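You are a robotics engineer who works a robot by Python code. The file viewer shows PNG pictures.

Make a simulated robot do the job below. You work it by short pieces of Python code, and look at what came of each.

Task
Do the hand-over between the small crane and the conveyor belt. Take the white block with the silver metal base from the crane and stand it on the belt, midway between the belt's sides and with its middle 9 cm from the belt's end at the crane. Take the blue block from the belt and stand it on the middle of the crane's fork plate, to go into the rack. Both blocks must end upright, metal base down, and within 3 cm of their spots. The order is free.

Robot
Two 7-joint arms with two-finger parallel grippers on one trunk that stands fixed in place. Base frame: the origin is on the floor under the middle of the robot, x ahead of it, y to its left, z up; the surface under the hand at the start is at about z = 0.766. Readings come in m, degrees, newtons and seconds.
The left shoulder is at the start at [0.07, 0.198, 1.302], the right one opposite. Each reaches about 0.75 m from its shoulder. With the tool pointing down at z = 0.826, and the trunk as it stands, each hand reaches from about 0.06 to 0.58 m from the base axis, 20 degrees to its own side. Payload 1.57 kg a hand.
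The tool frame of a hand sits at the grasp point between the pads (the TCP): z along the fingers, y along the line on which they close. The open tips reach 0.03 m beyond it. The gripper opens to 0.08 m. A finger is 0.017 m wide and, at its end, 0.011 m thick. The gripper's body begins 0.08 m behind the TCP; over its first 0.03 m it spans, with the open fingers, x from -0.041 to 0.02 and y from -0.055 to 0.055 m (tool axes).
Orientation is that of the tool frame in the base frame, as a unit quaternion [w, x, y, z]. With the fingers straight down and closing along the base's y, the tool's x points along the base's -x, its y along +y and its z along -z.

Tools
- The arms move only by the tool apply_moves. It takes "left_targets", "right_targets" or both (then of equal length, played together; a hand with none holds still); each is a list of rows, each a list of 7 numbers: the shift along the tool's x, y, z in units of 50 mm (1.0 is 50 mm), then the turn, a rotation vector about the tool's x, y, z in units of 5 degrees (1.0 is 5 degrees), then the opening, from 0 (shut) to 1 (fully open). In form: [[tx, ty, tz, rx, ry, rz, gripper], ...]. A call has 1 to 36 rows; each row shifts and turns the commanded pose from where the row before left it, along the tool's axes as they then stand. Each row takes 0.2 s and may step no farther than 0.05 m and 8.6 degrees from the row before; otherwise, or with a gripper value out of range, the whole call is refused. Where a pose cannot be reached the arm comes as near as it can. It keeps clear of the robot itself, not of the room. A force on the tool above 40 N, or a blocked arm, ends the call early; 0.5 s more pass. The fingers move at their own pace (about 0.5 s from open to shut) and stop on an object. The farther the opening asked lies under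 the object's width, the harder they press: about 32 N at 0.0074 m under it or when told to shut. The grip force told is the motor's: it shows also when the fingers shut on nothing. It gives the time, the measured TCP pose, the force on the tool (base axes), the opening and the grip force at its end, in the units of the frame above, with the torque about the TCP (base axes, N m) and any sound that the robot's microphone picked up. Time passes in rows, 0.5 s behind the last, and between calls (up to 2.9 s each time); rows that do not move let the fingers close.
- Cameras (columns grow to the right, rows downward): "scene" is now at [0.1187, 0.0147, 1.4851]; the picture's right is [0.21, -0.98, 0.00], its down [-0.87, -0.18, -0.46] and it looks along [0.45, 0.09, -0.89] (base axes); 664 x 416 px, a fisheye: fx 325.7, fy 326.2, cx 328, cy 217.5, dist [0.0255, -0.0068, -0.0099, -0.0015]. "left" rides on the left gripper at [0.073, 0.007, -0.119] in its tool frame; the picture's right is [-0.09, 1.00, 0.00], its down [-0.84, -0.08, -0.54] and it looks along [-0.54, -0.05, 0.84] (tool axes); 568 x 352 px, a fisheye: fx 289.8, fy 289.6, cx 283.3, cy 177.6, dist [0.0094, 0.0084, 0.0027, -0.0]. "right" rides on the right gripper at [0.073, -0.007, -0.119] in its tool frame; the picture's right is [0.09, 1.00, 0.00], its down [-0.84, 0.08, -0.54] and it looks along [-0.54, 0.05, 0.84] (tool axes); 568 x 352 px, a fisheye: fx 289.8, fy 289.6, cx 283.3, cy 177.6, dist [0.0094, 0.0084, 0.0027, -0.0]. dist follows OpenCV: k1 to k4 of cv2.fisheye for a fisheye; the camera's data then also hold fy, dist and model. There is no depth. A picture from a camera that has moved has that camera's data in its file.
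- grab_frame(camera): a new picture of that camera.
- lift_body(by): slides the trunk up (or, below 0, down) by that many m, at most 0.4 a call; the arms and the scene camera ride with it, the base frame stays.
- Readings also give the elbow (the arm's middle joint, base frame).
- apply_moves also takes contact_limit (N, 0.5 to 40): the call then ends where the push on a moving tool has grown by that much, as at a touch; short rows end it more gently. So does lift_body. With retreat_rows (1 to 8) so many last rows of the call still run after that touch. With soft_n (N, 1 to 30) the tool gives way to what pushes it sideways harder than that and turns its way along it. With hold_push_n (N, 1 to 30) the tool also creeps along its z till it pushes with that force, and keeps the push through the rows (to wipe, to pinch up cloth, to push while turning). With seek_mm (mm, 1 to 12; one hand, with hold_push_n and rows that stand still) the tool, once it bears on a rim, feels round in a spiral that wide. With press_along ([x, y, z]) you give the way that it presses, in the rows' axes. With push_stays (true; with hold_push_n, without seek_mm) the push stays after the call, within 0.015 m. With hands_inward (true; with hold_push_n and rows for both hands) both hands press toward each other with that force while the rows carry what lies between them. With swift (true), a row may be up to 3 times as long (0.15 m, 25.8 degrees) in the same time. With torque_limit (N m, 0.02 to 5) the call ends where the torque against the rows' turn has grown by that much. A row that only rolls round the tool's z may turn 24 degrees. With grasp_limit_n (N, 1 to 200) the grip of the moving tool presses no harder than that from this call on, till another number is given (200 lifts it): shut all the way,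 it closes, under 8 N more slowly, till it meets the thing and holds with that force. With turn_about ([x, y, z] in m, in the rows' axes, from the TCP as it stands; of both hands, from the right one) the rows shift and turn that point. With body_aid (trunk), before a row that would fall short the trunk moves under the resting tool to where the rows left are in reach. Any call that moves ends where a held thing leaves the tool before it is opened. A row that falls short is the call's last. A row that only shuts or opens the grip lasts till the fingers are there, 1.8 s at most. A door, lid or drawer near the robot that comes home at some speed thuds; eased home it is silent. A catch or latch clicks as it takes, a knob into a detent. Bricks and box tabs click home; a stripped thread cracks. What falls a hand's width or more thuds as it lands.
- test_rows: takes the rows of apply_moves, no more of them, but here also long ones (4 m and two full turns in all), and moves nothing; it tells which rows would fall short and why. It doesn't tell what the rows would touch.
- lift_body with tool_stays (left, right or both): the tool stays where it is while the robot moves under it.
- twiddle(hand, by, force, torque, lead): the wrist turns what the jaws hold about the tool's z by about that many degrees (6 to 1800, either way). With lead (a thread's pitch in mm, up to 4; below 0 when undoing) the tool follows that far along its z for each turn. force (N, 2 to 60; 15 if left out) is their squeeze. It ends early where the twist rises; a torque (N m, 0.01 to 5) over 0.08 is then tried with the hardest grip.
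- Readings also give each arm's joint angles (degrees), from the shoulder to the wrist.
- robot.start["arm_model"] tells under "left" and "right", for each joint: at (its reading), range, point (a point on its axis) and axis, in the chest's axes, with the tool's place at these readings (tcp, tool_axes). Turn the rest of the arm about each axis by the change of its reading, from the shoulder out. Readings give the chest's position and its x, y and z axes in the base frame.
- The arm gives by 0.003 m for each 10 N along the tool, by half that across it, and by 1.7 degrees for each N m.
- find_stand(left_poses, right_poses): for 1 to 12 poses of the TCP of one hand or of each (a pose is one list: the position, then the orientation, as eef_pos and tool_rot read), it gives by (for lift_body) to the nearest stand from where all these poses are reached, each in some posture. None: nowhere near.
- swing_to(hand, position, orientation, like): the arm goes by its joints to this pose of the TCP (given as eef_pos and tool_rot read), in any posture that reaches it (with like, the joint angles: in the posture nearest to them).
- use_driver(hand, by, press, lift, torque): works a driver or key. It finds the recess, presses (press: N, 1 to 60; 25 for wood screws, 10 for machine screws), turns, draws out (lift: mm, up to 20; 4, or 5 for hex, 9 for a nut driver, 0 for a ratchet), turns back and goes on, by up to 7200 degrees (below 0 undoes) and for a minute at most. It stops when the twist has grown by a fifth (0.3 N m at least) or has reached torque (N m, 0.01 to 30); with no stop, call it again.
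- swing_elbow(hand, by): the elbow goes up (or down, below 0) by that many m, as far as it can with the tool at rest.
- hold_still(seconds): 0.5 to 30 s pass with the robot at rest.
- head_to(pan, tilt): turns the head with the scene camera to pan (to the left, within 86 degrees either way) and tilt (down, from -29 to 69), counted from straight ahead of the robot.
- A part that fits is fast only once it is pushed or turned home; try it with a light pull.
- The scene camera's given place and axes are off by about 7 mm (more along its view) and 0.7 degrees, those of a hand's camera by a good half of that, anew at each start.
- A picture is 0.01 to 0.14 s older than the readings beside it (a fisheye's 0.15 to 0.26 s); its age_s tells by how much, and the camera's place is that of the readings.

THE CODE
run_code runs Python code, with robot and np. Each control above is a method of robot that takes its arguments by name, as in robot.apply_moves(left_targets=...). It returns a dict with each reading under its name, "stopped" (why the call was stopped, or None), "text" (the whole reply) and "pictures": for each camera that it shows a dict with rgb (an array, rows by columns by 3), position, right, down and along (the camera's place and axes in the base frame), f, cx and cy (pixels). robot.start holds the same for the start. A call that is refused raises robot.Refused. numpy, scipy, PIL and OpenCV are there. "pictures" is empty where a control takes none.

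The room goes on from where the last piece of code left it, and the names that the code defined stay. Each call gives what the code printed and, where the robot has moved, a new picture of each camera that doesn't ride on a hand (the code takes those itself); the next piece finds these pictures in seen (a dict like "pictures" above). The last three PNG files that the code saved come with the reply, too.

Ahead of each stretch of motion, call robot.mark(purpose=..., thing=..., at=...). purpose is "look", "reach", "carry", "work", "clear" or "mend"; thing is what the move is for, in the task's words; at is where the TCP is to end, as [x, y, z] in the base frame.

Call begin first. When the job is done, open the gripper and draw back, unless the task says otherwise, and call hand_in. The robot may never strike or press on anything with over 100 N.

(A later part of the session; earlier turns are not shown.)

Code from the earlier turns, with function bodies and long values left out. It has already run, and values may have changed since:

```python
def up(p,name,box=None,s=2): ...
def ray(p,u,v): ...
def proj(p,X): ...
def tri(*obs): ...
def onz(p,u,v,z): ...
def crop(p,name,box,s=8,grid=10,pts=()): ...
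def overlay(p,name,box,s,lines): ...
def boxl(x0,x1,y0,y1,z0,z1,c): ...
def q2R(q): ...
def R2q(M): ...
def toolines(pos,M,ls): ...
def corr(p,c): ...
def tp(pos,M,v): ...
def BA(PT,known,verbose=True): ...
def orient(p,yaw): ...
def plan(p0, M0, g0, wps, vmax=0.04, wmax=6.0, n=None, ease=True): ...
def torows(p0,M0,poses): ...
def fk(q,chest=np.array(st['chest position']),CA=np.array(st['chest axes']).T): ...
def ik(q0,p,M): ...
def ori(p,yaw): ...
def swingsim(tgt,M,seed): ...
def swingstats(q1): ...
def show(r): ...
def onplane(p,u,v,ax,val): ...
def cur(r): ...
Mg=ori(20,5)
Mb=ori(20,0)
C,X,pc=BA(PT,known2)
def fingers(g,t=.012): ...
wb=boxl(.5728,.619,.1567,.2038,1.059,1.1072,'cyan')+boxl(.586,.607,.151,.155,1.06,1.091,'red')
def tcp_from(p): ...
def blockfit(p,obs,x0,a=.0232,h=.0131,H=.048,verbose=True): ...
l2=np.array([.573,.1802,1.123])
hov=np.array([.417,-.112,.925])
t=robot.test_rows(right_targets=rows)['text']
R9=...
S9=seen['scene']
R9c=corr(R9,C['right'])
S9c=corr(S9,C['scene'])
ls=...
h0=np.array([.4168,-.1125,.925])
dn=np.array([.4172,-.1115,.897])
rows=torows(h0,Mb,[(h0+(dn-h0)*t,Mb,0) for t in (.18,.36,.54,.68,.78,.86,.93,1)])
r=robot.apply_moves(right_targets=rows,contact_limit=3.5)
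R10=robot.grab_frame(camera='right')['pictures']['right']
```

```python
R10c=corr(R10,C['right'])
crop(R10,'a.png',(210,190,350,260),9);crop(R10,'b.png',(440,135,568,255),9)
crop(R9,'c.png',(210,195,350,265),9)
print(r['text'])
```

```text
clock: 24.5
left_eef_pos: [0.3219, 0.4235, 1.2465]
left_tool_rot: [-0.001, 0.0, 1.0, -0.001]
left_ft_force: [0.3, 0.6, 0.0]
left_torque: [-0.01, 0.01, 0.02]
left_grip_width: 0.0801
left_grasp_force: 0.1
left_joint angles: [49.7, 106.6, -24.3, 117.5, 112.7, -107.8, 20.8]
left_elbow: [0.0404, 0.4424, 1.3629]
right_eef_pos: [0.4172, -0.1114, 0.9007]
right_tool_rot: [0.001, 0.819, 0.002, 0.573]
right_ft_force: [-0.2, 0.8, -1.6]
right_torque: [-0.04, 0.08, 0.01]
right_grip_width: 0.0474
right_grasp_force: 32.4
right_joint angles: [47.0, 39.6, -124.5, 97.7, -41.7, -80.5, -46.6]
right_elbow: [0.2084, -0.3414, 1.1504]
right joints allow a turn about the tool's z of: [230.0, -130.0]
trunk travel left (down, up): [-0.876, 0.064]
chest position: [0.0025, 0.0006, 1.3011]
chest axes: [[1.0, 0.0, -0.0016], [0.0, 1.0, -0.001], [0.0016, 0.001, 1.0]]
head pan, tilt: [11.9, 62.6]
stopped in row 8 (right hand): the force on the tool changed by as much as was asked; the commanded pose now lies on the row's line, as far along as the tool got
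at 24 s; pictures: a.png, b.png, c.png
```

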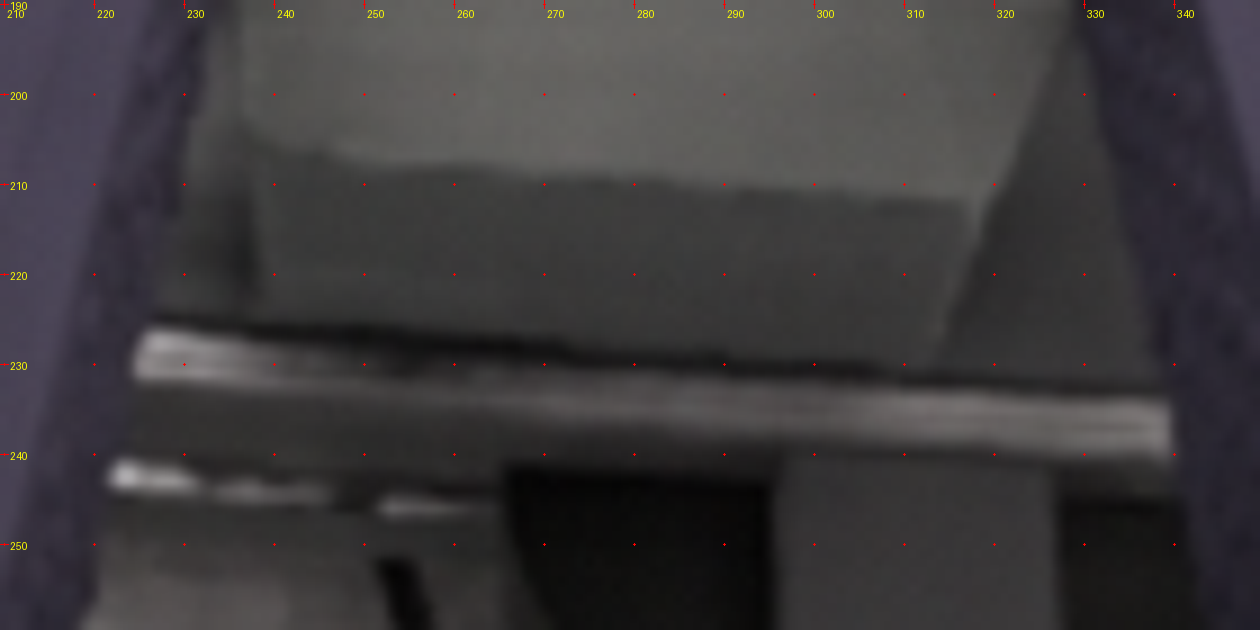

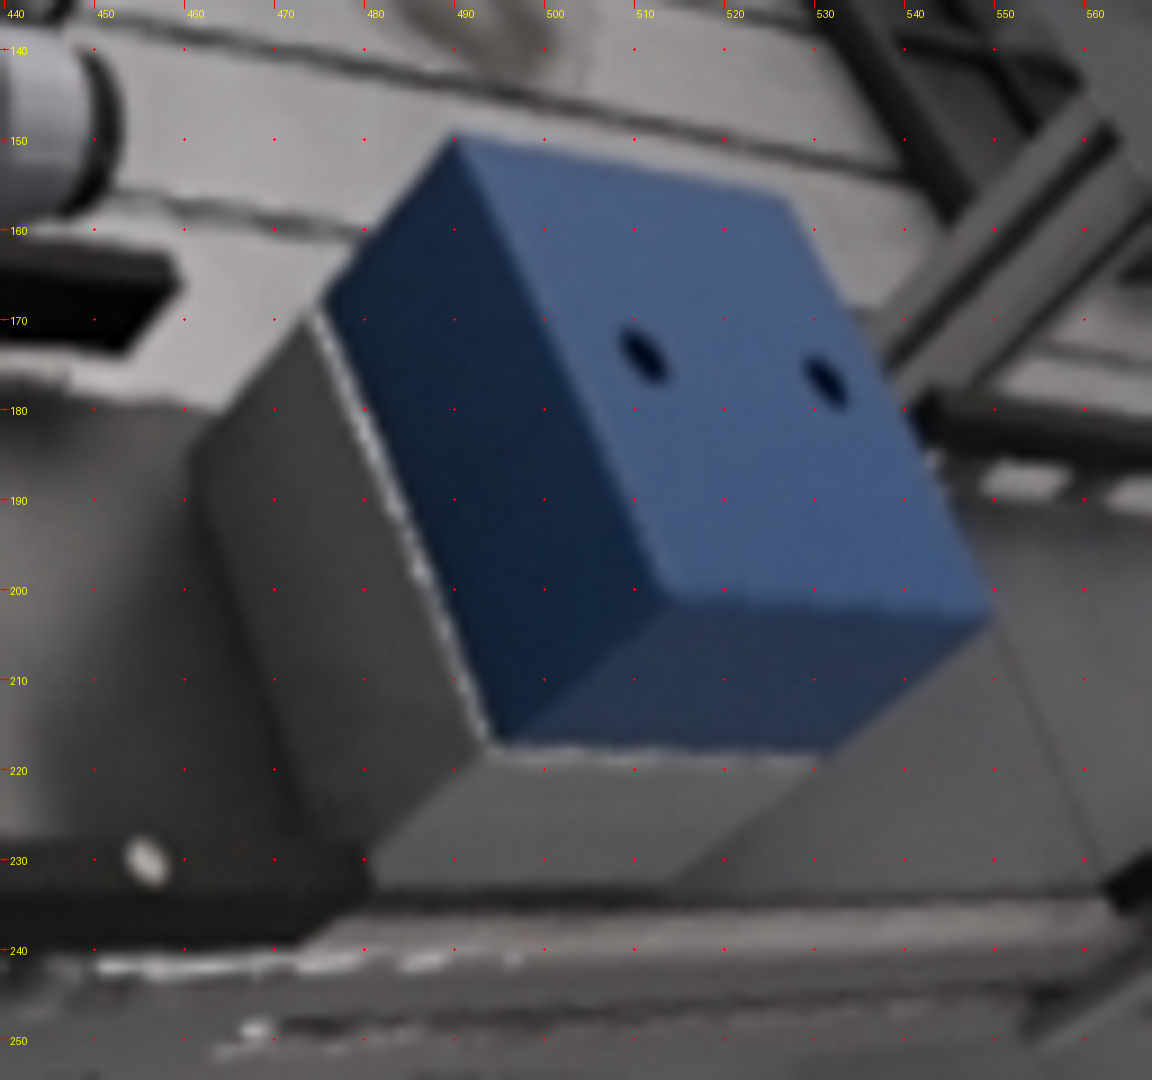

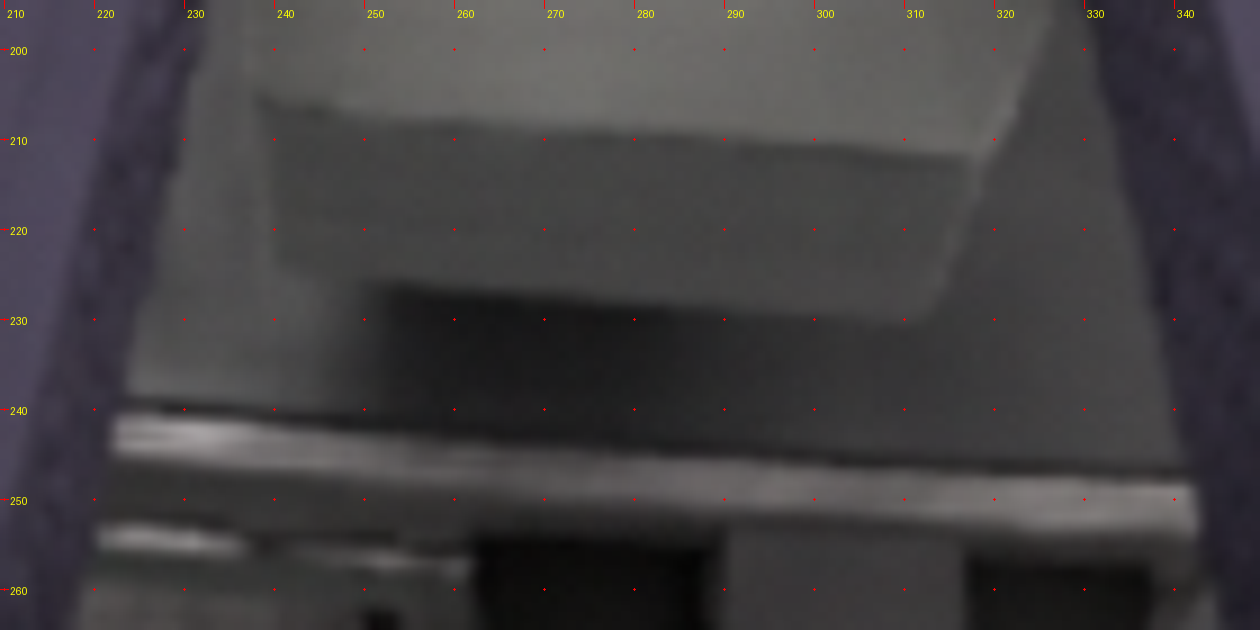

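```python
vb2=blockfit(R10c,dict(h1=(511.3,174),h2=(531.3,177),nl=(513.5,200.7),nr=(550.5,202.7),fl=(490,148.7),fr=(527,156.5),bl=(480.5,233),br=(513.5,233)),[.436,-.29,.9])
w0=np.array([.4172,-.1115,.9003]);Bl=np.array([.4178,-.292,.900])
robot.mark(purpose='clear',thing='white block',at=[.407,-.115,.93])
rows1=torows(w0,Mb,[(w0,Mb,.8)])
rows2,poses=plan(w0,Mb,.8,[([.411,-.112,.926],Mb,.85),([.402,-.145,.943],Mb,.85),([.402,-.262,.943],Mb,.85),([.409,-.291,.924],Mb,.85),(Bl,Mb,.85)],vmax=.026)
for q_ in poses: print(np.round(q_[0],4))
t=robot.test_rows(right_targets=rows1+rows2)['text'];print(t)
```

```text
top centre [ 0.4383 -0.2948  0.8938] rot [-0.87    1.2085 -0.236 ] rms 1.05
[ 0.4154 -0.1115  0.9092]
[ 0.4118 -0.1119  0.9237]
[ 0.4052 -0.125   0.9378]
[ 0.402  -0.1493  0.943 ]
[ 0.402 -0.172  0.943]
[ 0.402  -0.1959  0.943 ]
[ 0.402  -0.2201  0.943 ]
[ 0.402  -0.2434  0.943 ]
[ 0.4021 -0.265   0.9427]
[ 0.4066 -0.2874  0.9306]
[ 0.4114 -0.2915  0.9175]
[ 0.4155 -0.2919  0.9062]
[ 0.4178 -0.292   0.9   ]
every row is in reach
at 24 s; pictures: scene
```

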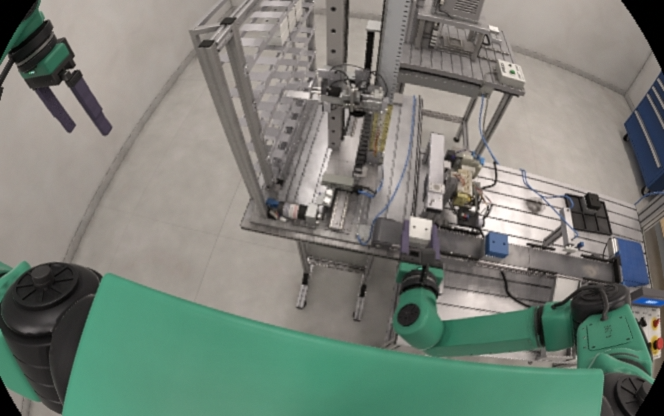

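```python
up1=np.array([.409,-.112,.931])
robot.mark(purpose='clear',thing='white block',at=up1.tolist())
r=robot.apply_moves(right_targets=torows(w0,Mb,[(w0,Mb,.8),(w0+(up1-w0)*.3,Mb,.85),(w0+(up1-w0)*.75,Mb,.85),(up1,Mb,.85)]));show(r)
if r['stopped'] is None:
    robot.mark(purpose='reach',thing='blue block',at=Bl.tolist())
    rows,poses=plan(up1,Mb,.85,[([.403,-.16,.941],Mb,.85),([.403,-.262,.941],Mb,.85),([.409,-.291,.924],Mb,.85),(Bl,Mb,.85)],vmax=.028)
    r=robot.apply_moves(right_targets=rows);show(r)
R11=robot.grab_frame(camera='right')['pictures']['right'];up(R11,'a.png');print(tcp_from(R11)[0])
crop(R11,'b.png',(200,100,380,240),7)
```

```text
{'stopped': None, 'clock': 26.6, 'right_eef_pos': [0.409, -0.1122, 0.9308], 'right_tool_rot': [0.002, 0.82, 0.002, 0.572], 'right_ft_force': [-0.4, 0.0, -0.1], 'right_torque': [0.02, 0.04, -0.01], 'right_grip_width': 0.0676, 'right_grasp_force': 0.0, 'right_joint angles': [48.5, 43.9, -123.9, 106.4, -42.0, -82.6, -51.1], 'right_elbow': [0.2072, -0.3551, 1.1634], "right joints allow a turn about the tool's z of": [240.0, -130.0], 'chest position': [0.0025, 0.0005, 1.3011]}
{'stopped': None, 'clock': 29.1, 'right_eef_pos': [0.4178, -0.2919, 0.8995], 'right_tool_rot': [0.001, 0.819, 0.002, 0.573], 'right_ft_force': [0.0, -0.5, -0.6], 'right_torque': [0.03, -0.01, -0.04], 'right_grip_width': 0.0676, 'right_grasp_force': 0.1, 'right_joint angles': [46.4, 69.1, -120.3, 93.6, -65.3, -59.1, -25.4], 'right_elbow': [0.1425, -0.4246, 1.2158], "right joints allow a turn about the tool's z of": [200.0, -150.0], 'chest position': [0.0006, 0.0005, 1.3037]}
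[ 0.4179 -0.2933  0.8991]
at 29 s; pictures: scene, a.png, b.png
```

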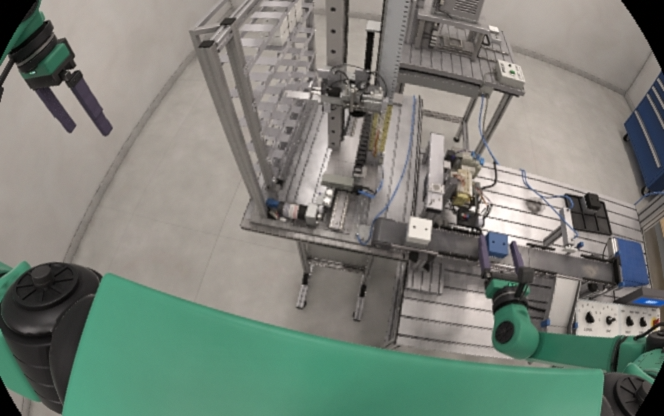

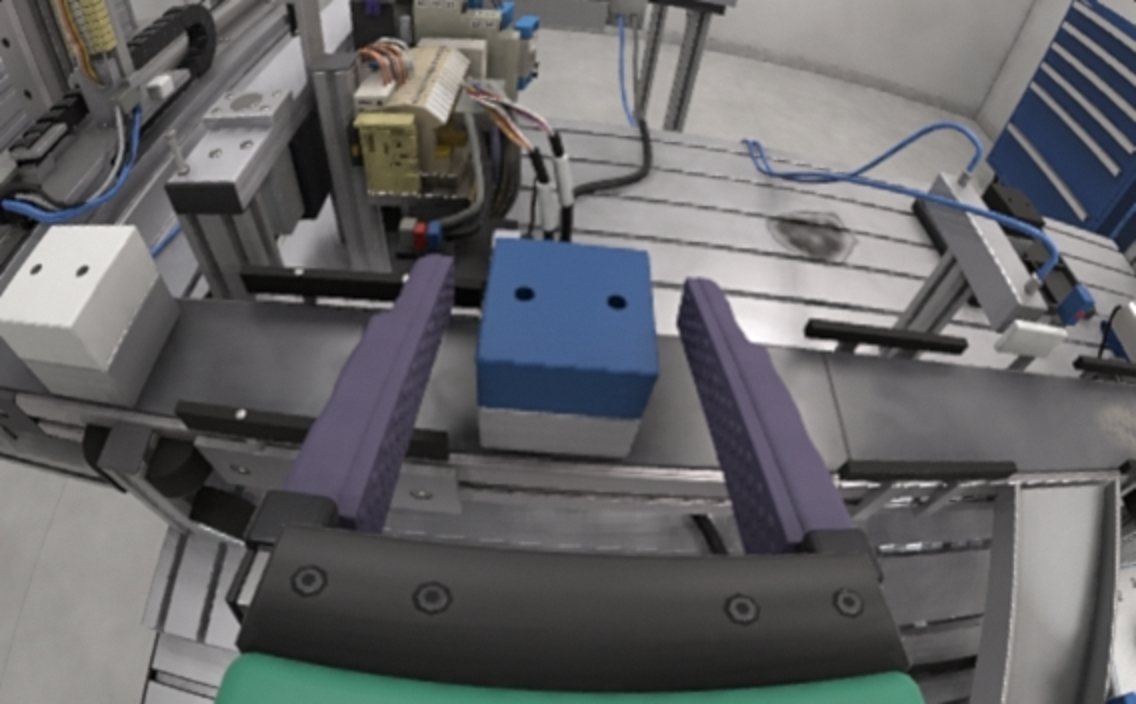

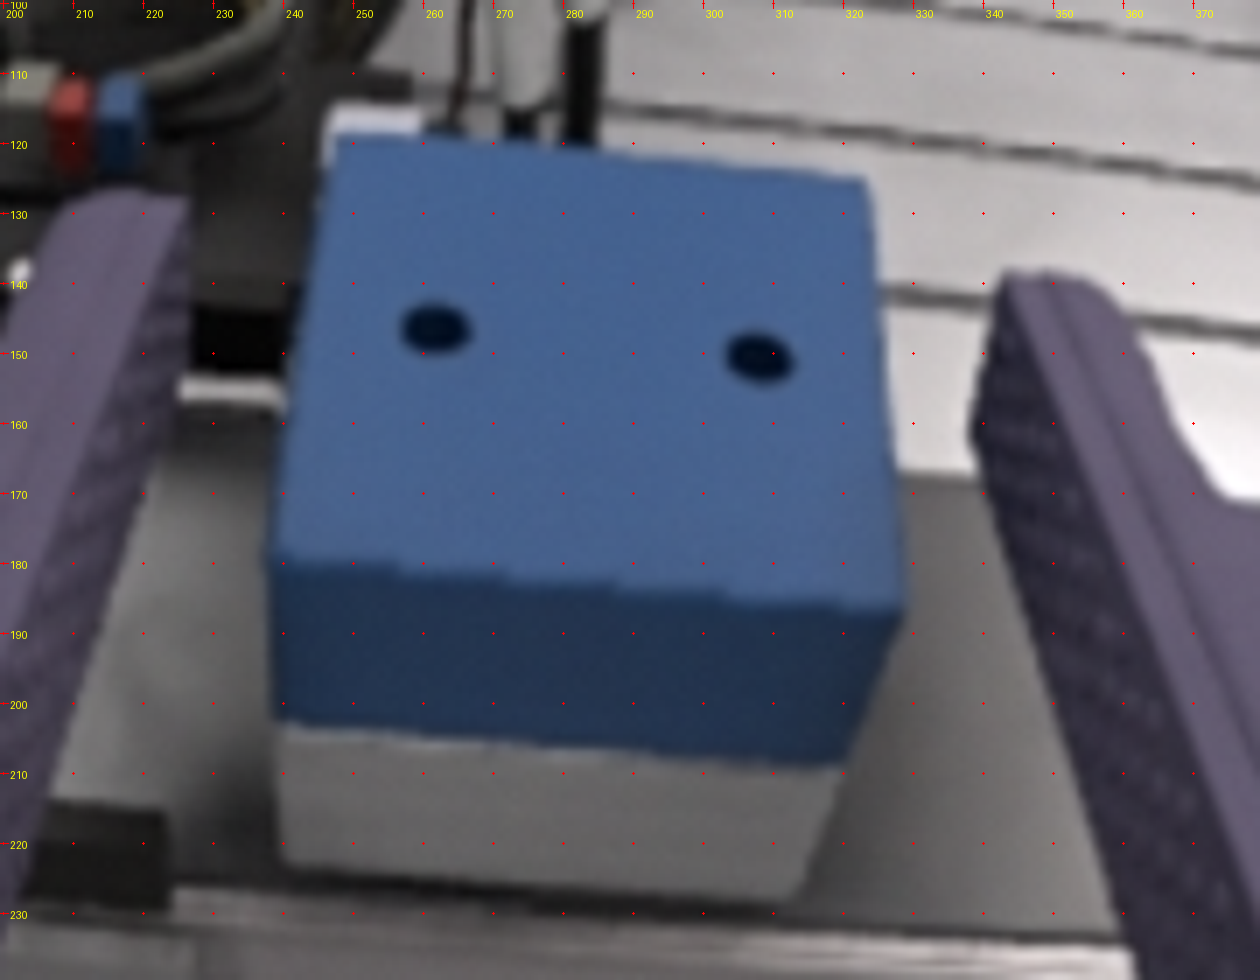

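```python
r=robot.apply_moves(right_targets=[[0,0,0,0,0,0,0]]*2);show(r)
robot.mark(purpose='carry',thing='blue block',at=[.576,.1795,1.112])
lb=Bl+[0,0,.014]
if r['right_grasp_force']>25:
    r=robot.apply_moves(right_targets=torows(Bl,Mb,[(Bl+[0,0,.003],Mb,0),(Bl+[0,0,.009],Mb,0),(lb,Mb,0),(lb,Mb,0),(lb,Mb,0)]));show(r)
R12=robot.grab_frame(camera='right')['pictures']['right'];print(tcp_from(R12)[0])
crop(R12,'b.png',(200,100,380,240),7)
```

```text
{'stopped': None, 'clock': 29.9, 'right_eef_pos': [0.4176, -0.2919, 0.8999], 'right_tool_rot': [0.001, 0.82, 0.002, 0.572], 'right_ft_force': [0.0, 0.2, -0.3], 'right_mean force': [-0.13, 0.1, -0.27], 'right_torque': [0.02, -0.02, -0.03], 'right_grip_width': 0.0479, 'right_grasp_force': 31.8, 'right_joint angles': [46.5, 69.4, -120.3, 93.9, -65.2, -58.8, -25.7], 'right_elbow': [0.1384, -0.4248, 1.2191], "right joints allow a turn about the tool's z of": [200.0, -150.0], 'chest position': [0.0008, 0.0004, 1.3037]}
{'stopped': None, 'clock': 31.6, 'right_eef_pos': [0.4181, -0.2923, 0.9141], 'right_tool_rot': [0.001, 0.819, 0.001, 0.573], 'right_ft_force': [0.8, -0.7, -2.4], 'right_mean force': [-0.11, 0.07, -2.2], 'right_torque': [0.01, 0.08, 0.01], 'right_grip_width': 0.0479, 'right_grasp_force': 32.4, 'right_joint angles': [47.4, 72.0, -119.8, 97.4, -65.3, -58.1, -27.4], 'right_elbow': [0.133, -0.4277, 1.2221], "right joints allow a turn about the tool's z of": [200.0, -150.0], 'chest position': [0.0008, 0.0003, 1.3037]}
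[ 0.4173 -0.2928  0.9139]
at 32 s; pictures: scene, b.png
```

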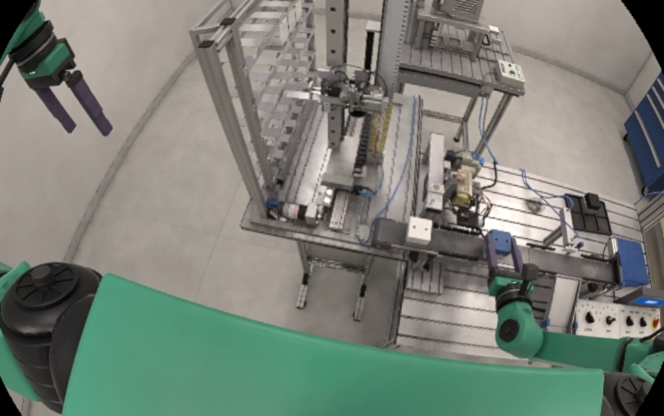

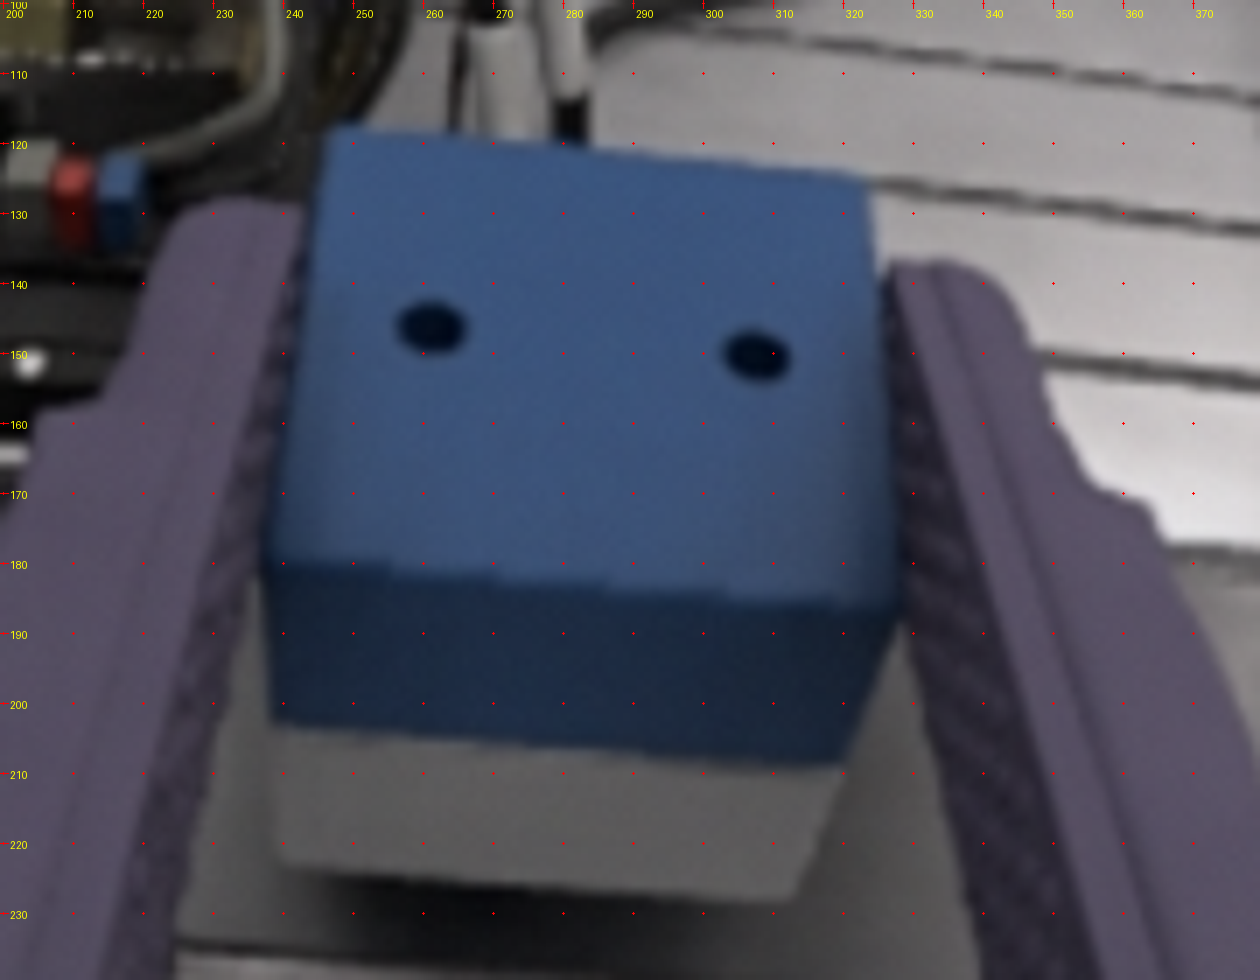

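```python
Mf=ori(20,3)
pf=np.array([.508,.175,1.137])
rows,poses=plan(lb,Mb,0,[([.418,-.268,.97],Mb,0),([.425,-.12,1.045],ori(20,1),0),([.455,.09,1.12],Mf,0),(pf,Mf,0)],vmax=.034)
t=robot.test_rows(right_targets=rows+torows(pf,Mf,[(np.array([.576,.182,1.123]),Mf,0),(np.array([.576,.181,1.108]),Mf,0)]))['text'];print(len(rows),t,np.linalg.norm(np.array(rows)[:,:3],axis=1).max())
if 'every row' in t:
    r=robot.apply_moves(right_targets=rows);show(r)
    R13=robot.grab_frame(camera='right')['pictures']['right'];up(R13,'a.png');print(tcp_from(R13)[0])
    R13c=corr(R13,C['right'])
    overlay(R13c,'b.png',(200,70,400,240),6,boxl(.586,.607,.151,.155,1.06,1.091,'red')+boxl(.585,.607,.155,.208,1.057,1.0595,'lime'))
```

```text
20 every row is in reach 0.6875939976668175
{'stopped': None, 'clock': 36.7, 'right_eef_pos': [0.5097, 0.175, 1.1376], 'right_tool_rot': [-0.017, 0.82, 0.022, 0.572], 'right_ft_force': [-0.3, -0.1, -2.3], 'right_torque': [-0.01, 0.05, -0.01], 'right_grip_width': 0.0479, 'right_grasp_force': 32.6, 'right_joint angles': [64.1, -9.6, -96.4, 82.2, -5.1, -89.3, -84.7], 'right_elbow': [0.2852, -0.131, 1.1928], "right joints allow a turn about the tool's z of": [90.0, -120.0], 'chest position': [0.0029, 0.003, 1.3016]}
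[0.5097 0.1731 1.1357]
at 37 s; pictures: scene, a.png, b.png
```

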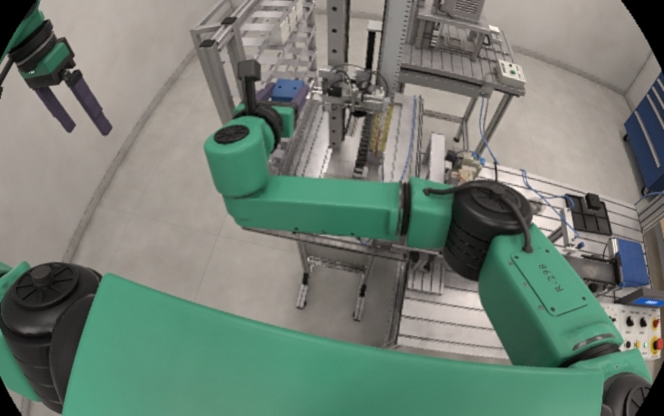

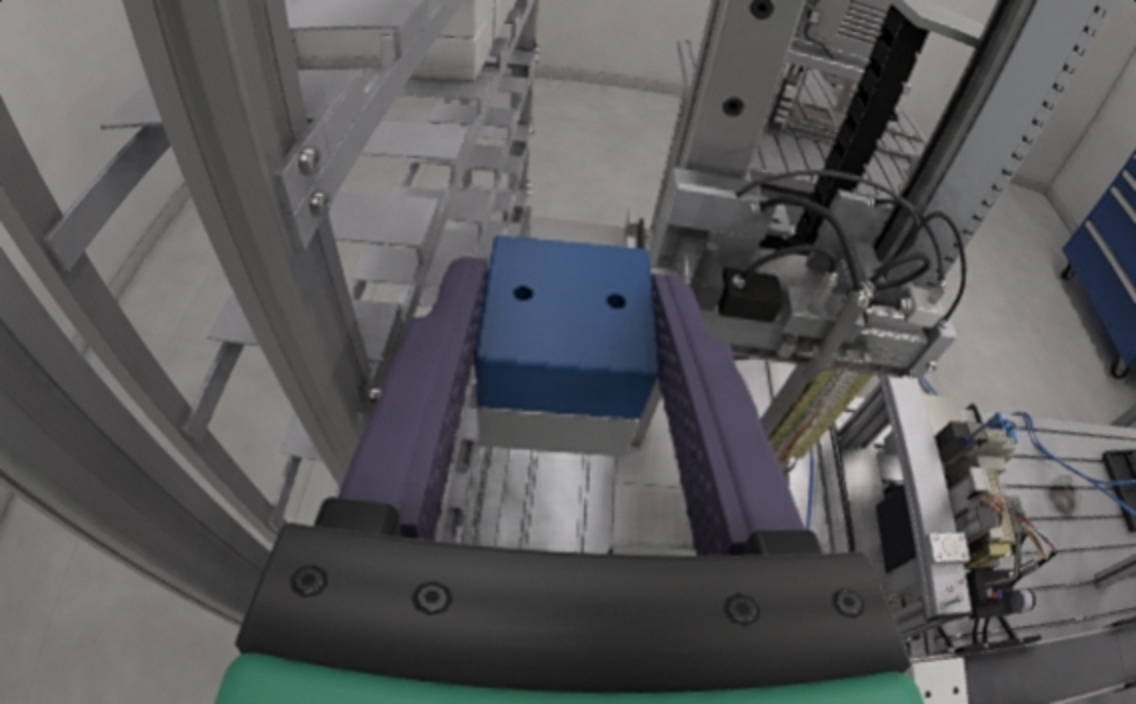

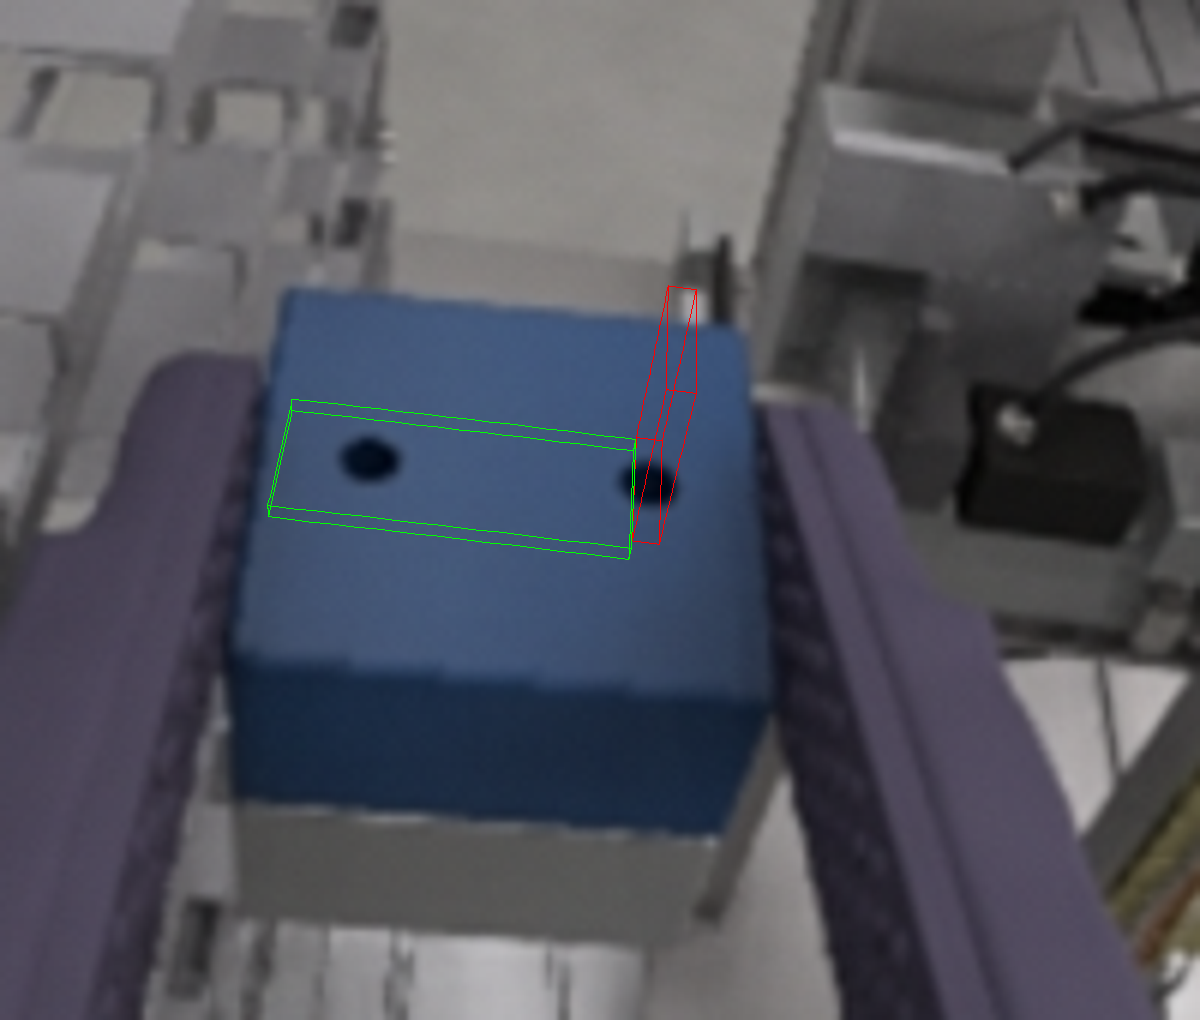

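```python
ps=np.array([.5093,.175,1.137])
robot.mark(purpose='carry',thing='blue block',at=[.5755,.1818,1.112])
rows,poses=plan(ps,Mf,0,[([.535,.181,1.131],Mf,0),([.570,.1818,1.123],Mf,0),([.5755,.1818,1.118],Mf,0)],vmax=.012,ease=False)
poses+=[(np.array([.5755,.1818,z]),Mf,0) for z in (1.1155,1.1135,1.1115,1.1095,1.1075)]
rows=torows(ps,Mf,poses);print(len(rows))
r=robot.apply_moves(right_targets=rows,contact_limit=3.5);show(r)
R14=robot.grab_frame(camera='right')['pictures']['right'];up(R14,'a.png');print(tcp_from(R14)[0])
R14c=corr(R14,C['right'])
overlay(R14c,'b.png',(200,90,400,250),6,boxl(.586,.607,.151,.155,1.06,1.091,'red')+wb[:12])
```

```text
11
{'stopped': "stopped in row 11 (right hand): the force on the tool changed by as much as was asked; the commanded pose now lies on the row's line, as far along as the tool got", 'clock': 41.1, 'right_eef_pos': [0.5754, 0.1824, 1.1125], 'right_tool_rot': [-0.017, 0.82, 0.022, 0.572], 'right_ft_force': [0.2, 0.0, -2.5], 'right_torque': [0.03, 0.02, -0.02], 'right_grip_width': 0.0479, 'right_grasp_force': 32.1, 'right_joint angles': [65.4, -15.1, -97.7, 60.9, -3.0, -73.5, -82.7], 'right_elbow': [0.2814, -0.1114, 1.1986], "right joints allow a turn about the tool's z of": [70.0, -120.0], 'chest position': [0.0033, 0.0031, 1.3016]}
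[0.5745 0.1821 1.1119]
at 41 s; pictures: scene, a.png, b.png
```

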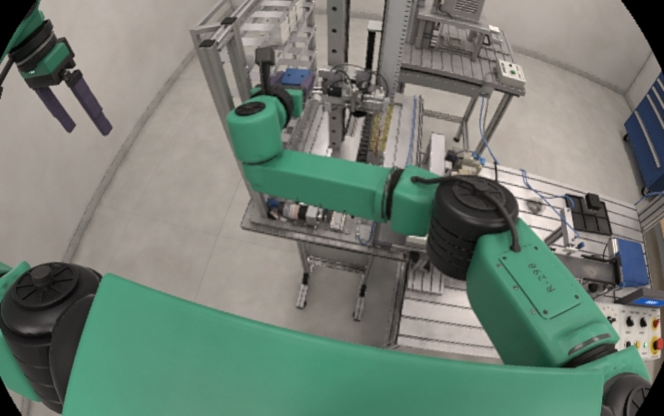

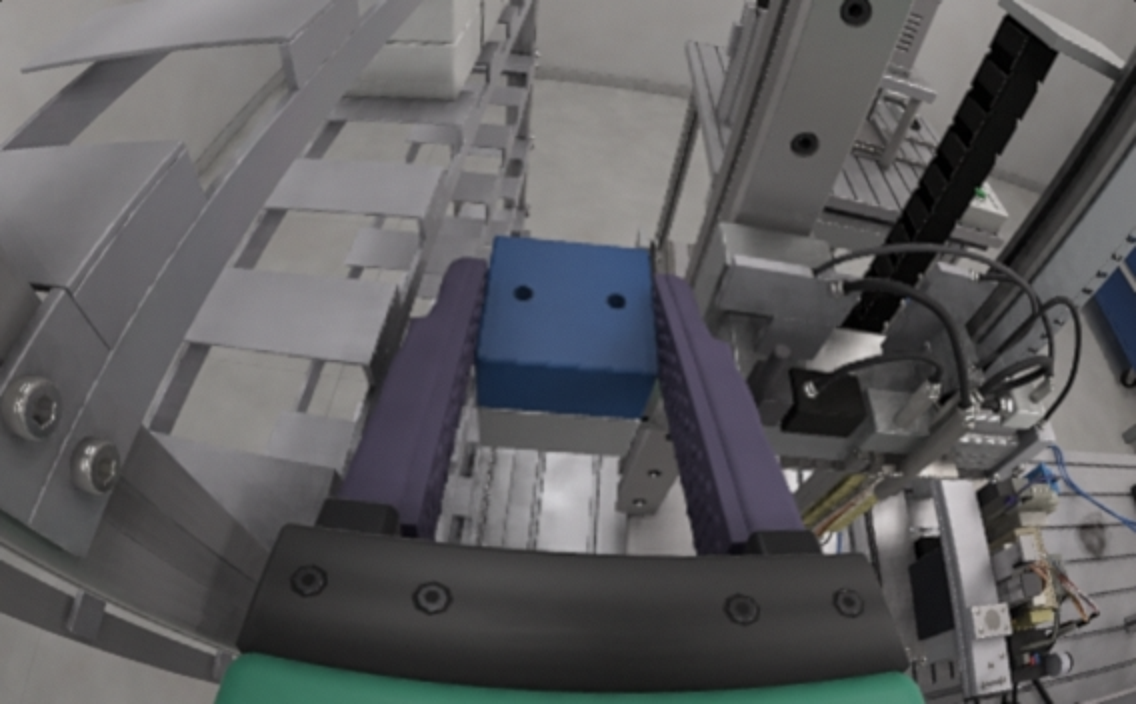

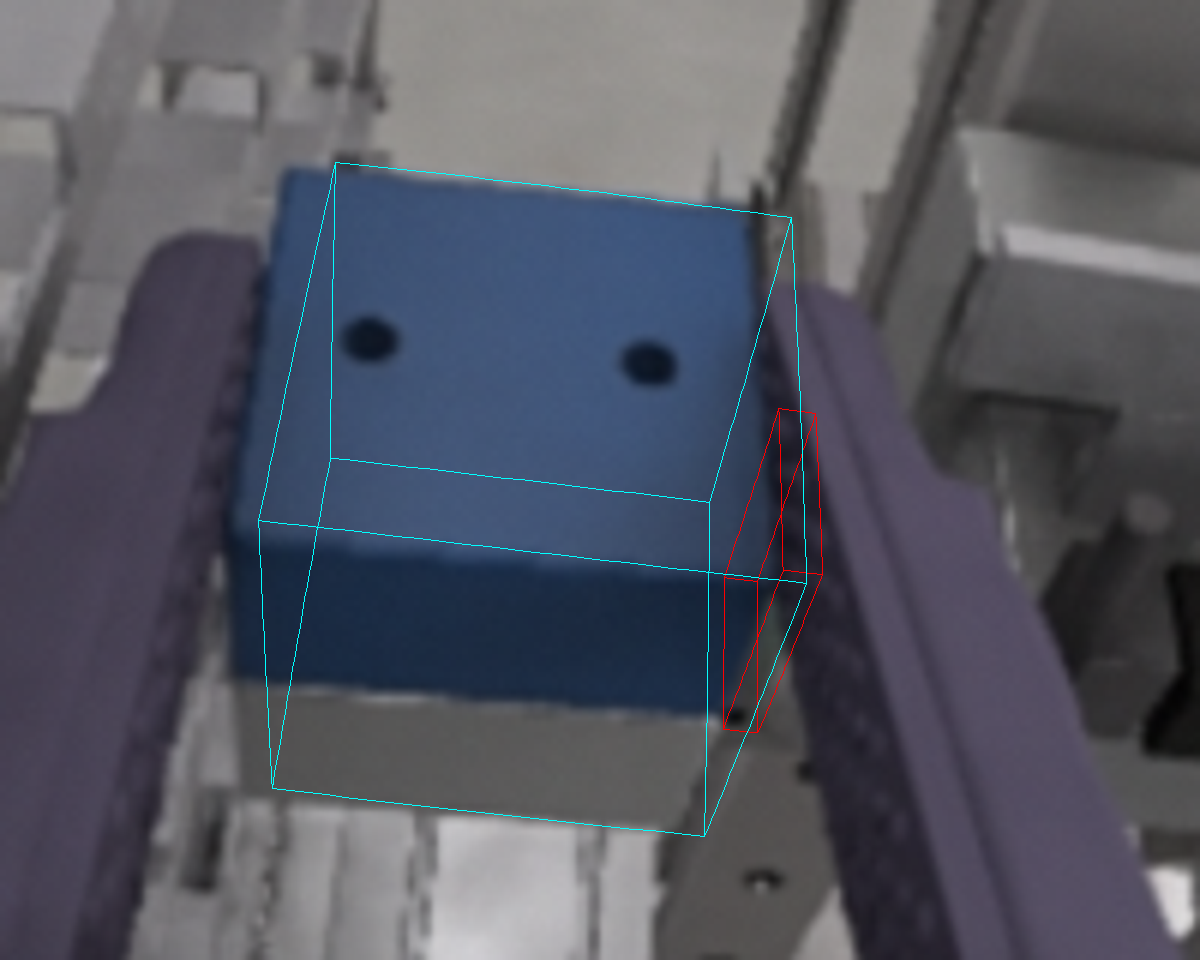

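```python
f0=np.array([.5752,.1822,1.1123]);f1=f0+[0,0,-.001]
out=np.array([.455,.05,1.17])
robot.mark(purpose='clear',thing='blue block',at=out.tolist())
rows=torows(f0,Mf,[(f1,Mf,0),(f1,Mf,.69),(f1,Mf,.69)])
rows2,poses=plan(f1,Mf,.69,[([.555,.1812,1.124],Mf,.69),([.51,.175,1.143],Mf,.69),([.478,.125,1.158],ori(20,6),.8),(out,ori(20,10),1.0)],vmax=.022)
for q_ in poses: print(np.round(q_[0],4),round(q_[2],2))
t=robot.test_rows(right_targets=rows+rows2)['text'];print(t)
if 'every row' in t:
    r=robot.apply_moves(right_targets=rows+rows2);show(r)
    R15=robot.grab_frame(camera='right')['pictures']['right'];up(R15,'a.png')
```

```text
[0.5696 0.182  1.1152] 0.69
[0.5581 0.1814 1.1223] 0.69
[0.539  0.1799 1.1313] 0.69
[0.5194 0.1773 1.1391] 0.69
[0.5046 0.172  1.1454] 0.69
[0.4928 0.1569 1.1509] 0.72
[0.483  0.1366 1.1556] 0.77
[0.475  0.1178 1.1595] 0.82
[0.4679 0.0994 1.1631] 0.86
[0.4617 0.0802 1.1663] 0.92
[0.4579 0.0653 1.1683] 0.96
[0.4559 0.0552 1.1695] 0.99
[0.455 0.05  1.17 ] 1.0
every row is in reach
{'stopped': None, 'clock': 44.9, 'right_eef_pos': [0.4542, 0.0494, 1.1695], 'right_tool_rot': [-0.049, 0.817, 0.069, 0.57], 'right_ft_force': [-0.1, 0.7, 0.1], 'right_torque': [-0.02, 0.0, 0.03], 'right_grip_width': 0.0798, 'right_grasp_force': 0.0, 'right_joint angles': [60.9, 22.9, -93.6, 126.2, -10.7, -94.4, -92.4], 'right_elbow': [0.2806, -0.2734, 1.1828], "right joints allow a turn about the tool's z of": [200.0, -160.0], 'chest position': [0.0018, 0.0012, 1.301]}
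at 45 s; pictures: scene, a.png
```

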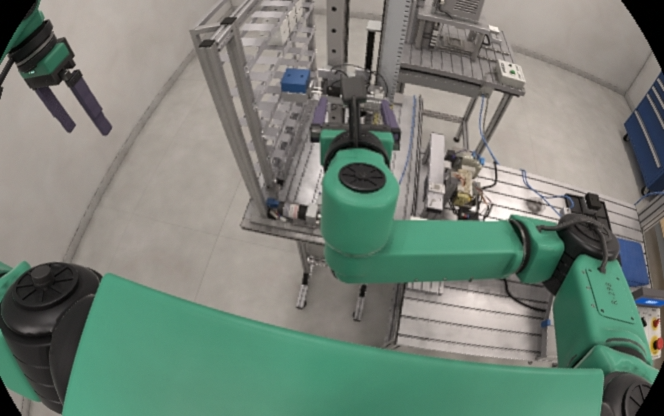

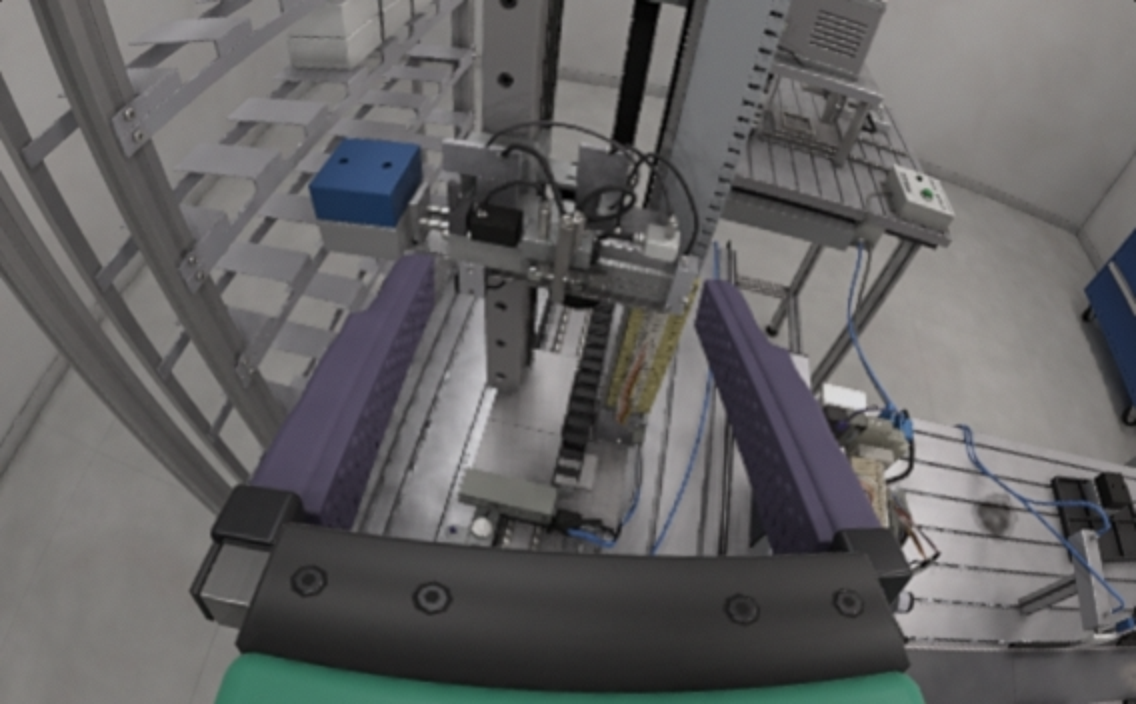

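```python
R15c=corr(R15,C['right']);L2=robot.grab_frame(camera='left')['pictures']['left'];L2c=corr(L2,C['left'])
overlay(R15c,'a.png',(135,50,255,150),9,wb[:12]+boxl(.585,.606,.156,.208,1.057,1.0595,'lime'))
ww=boxl(.413,.4595,-.1345,-.088,.848,.896,'cyan')
overlay(L2c,'b.png',(0,105,130,200),9,ww+[((.40,-.021,.84),(.47,-.021,.84),'lime')])
overlay(corr(R11,C['right']),'c.png',(0,90,140,230),7,ww)
blockfit(R15c,dict(h1=(171.3,80),h2=(193,82.3)),[.596,.183,1.107],verbose=False) if False else None
print(onz(R15c,171.3,80,1.1075),onz(R15c,193.2,82.3,1.1075))
```

```text
[0.5965 0.1968 1.1075] [0.5974 0.1705 1.1075]
at 45 s; pictures: a.png, b.png, c.png
```

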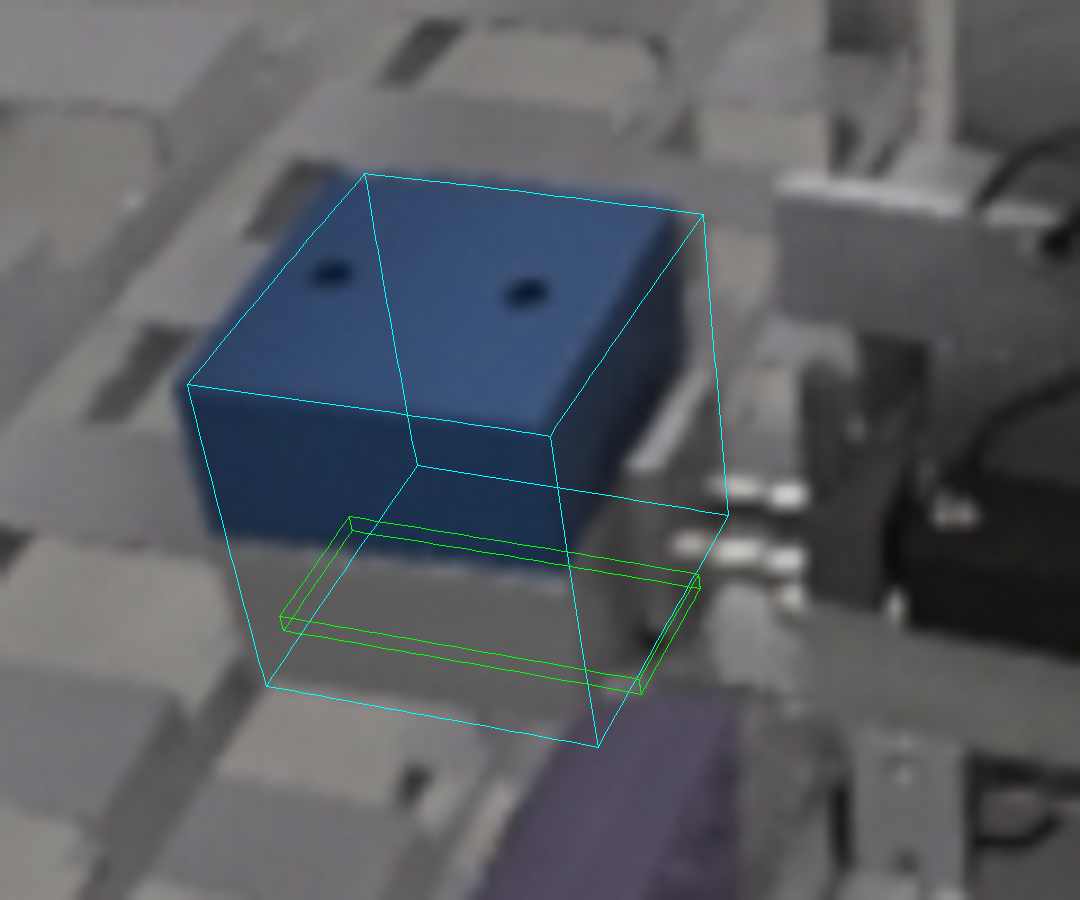

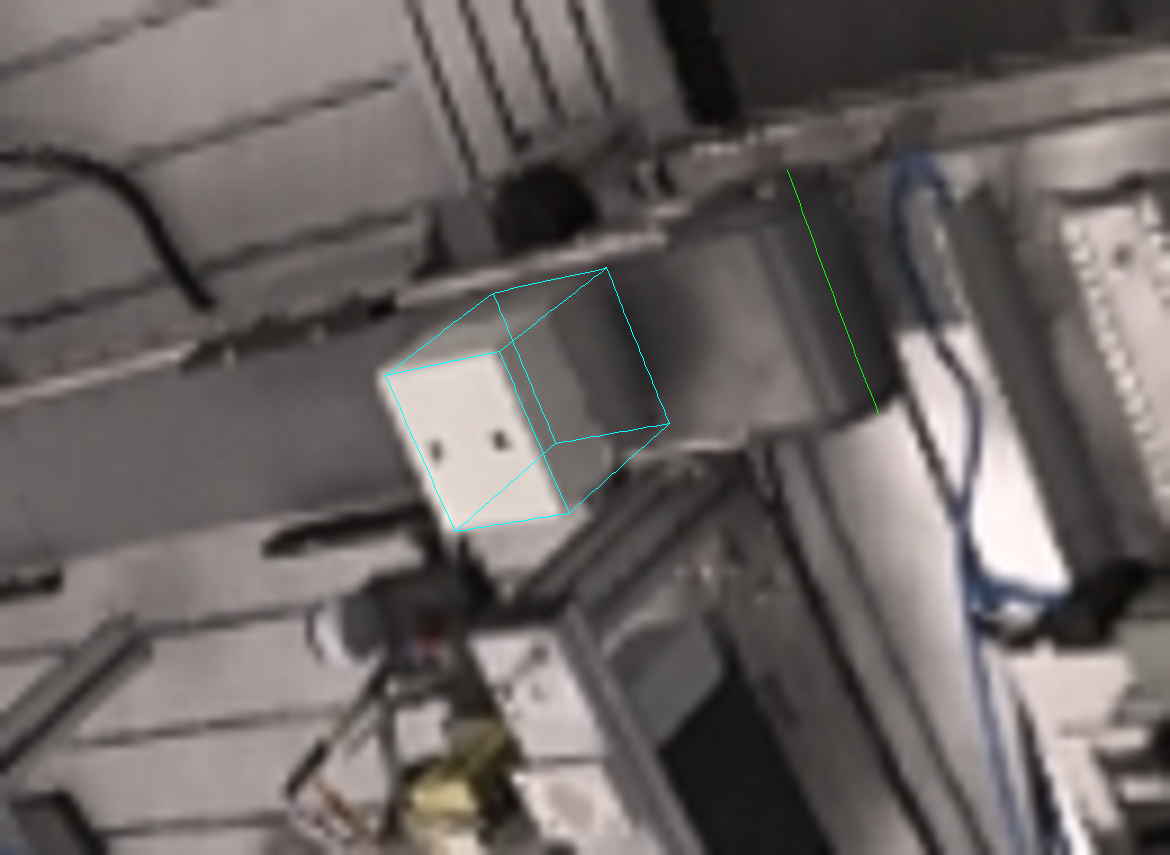

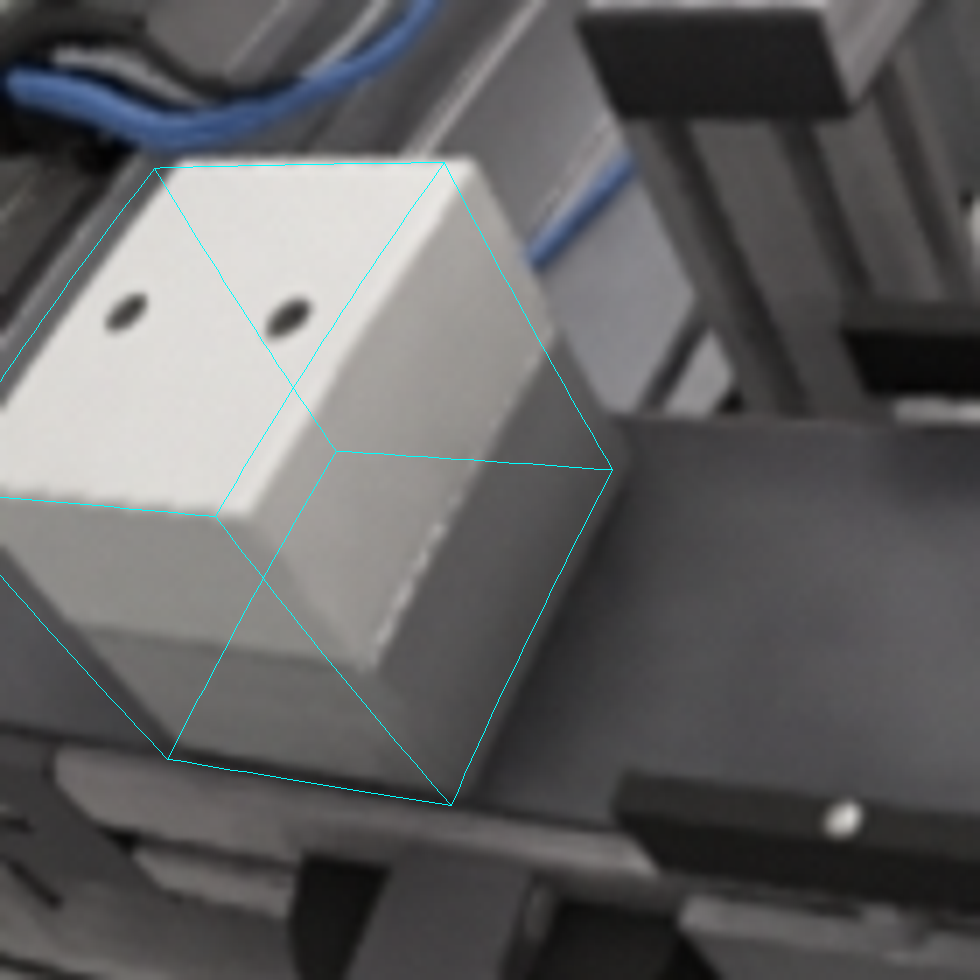

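Request:
hand_in()

```text
Handed in.
```

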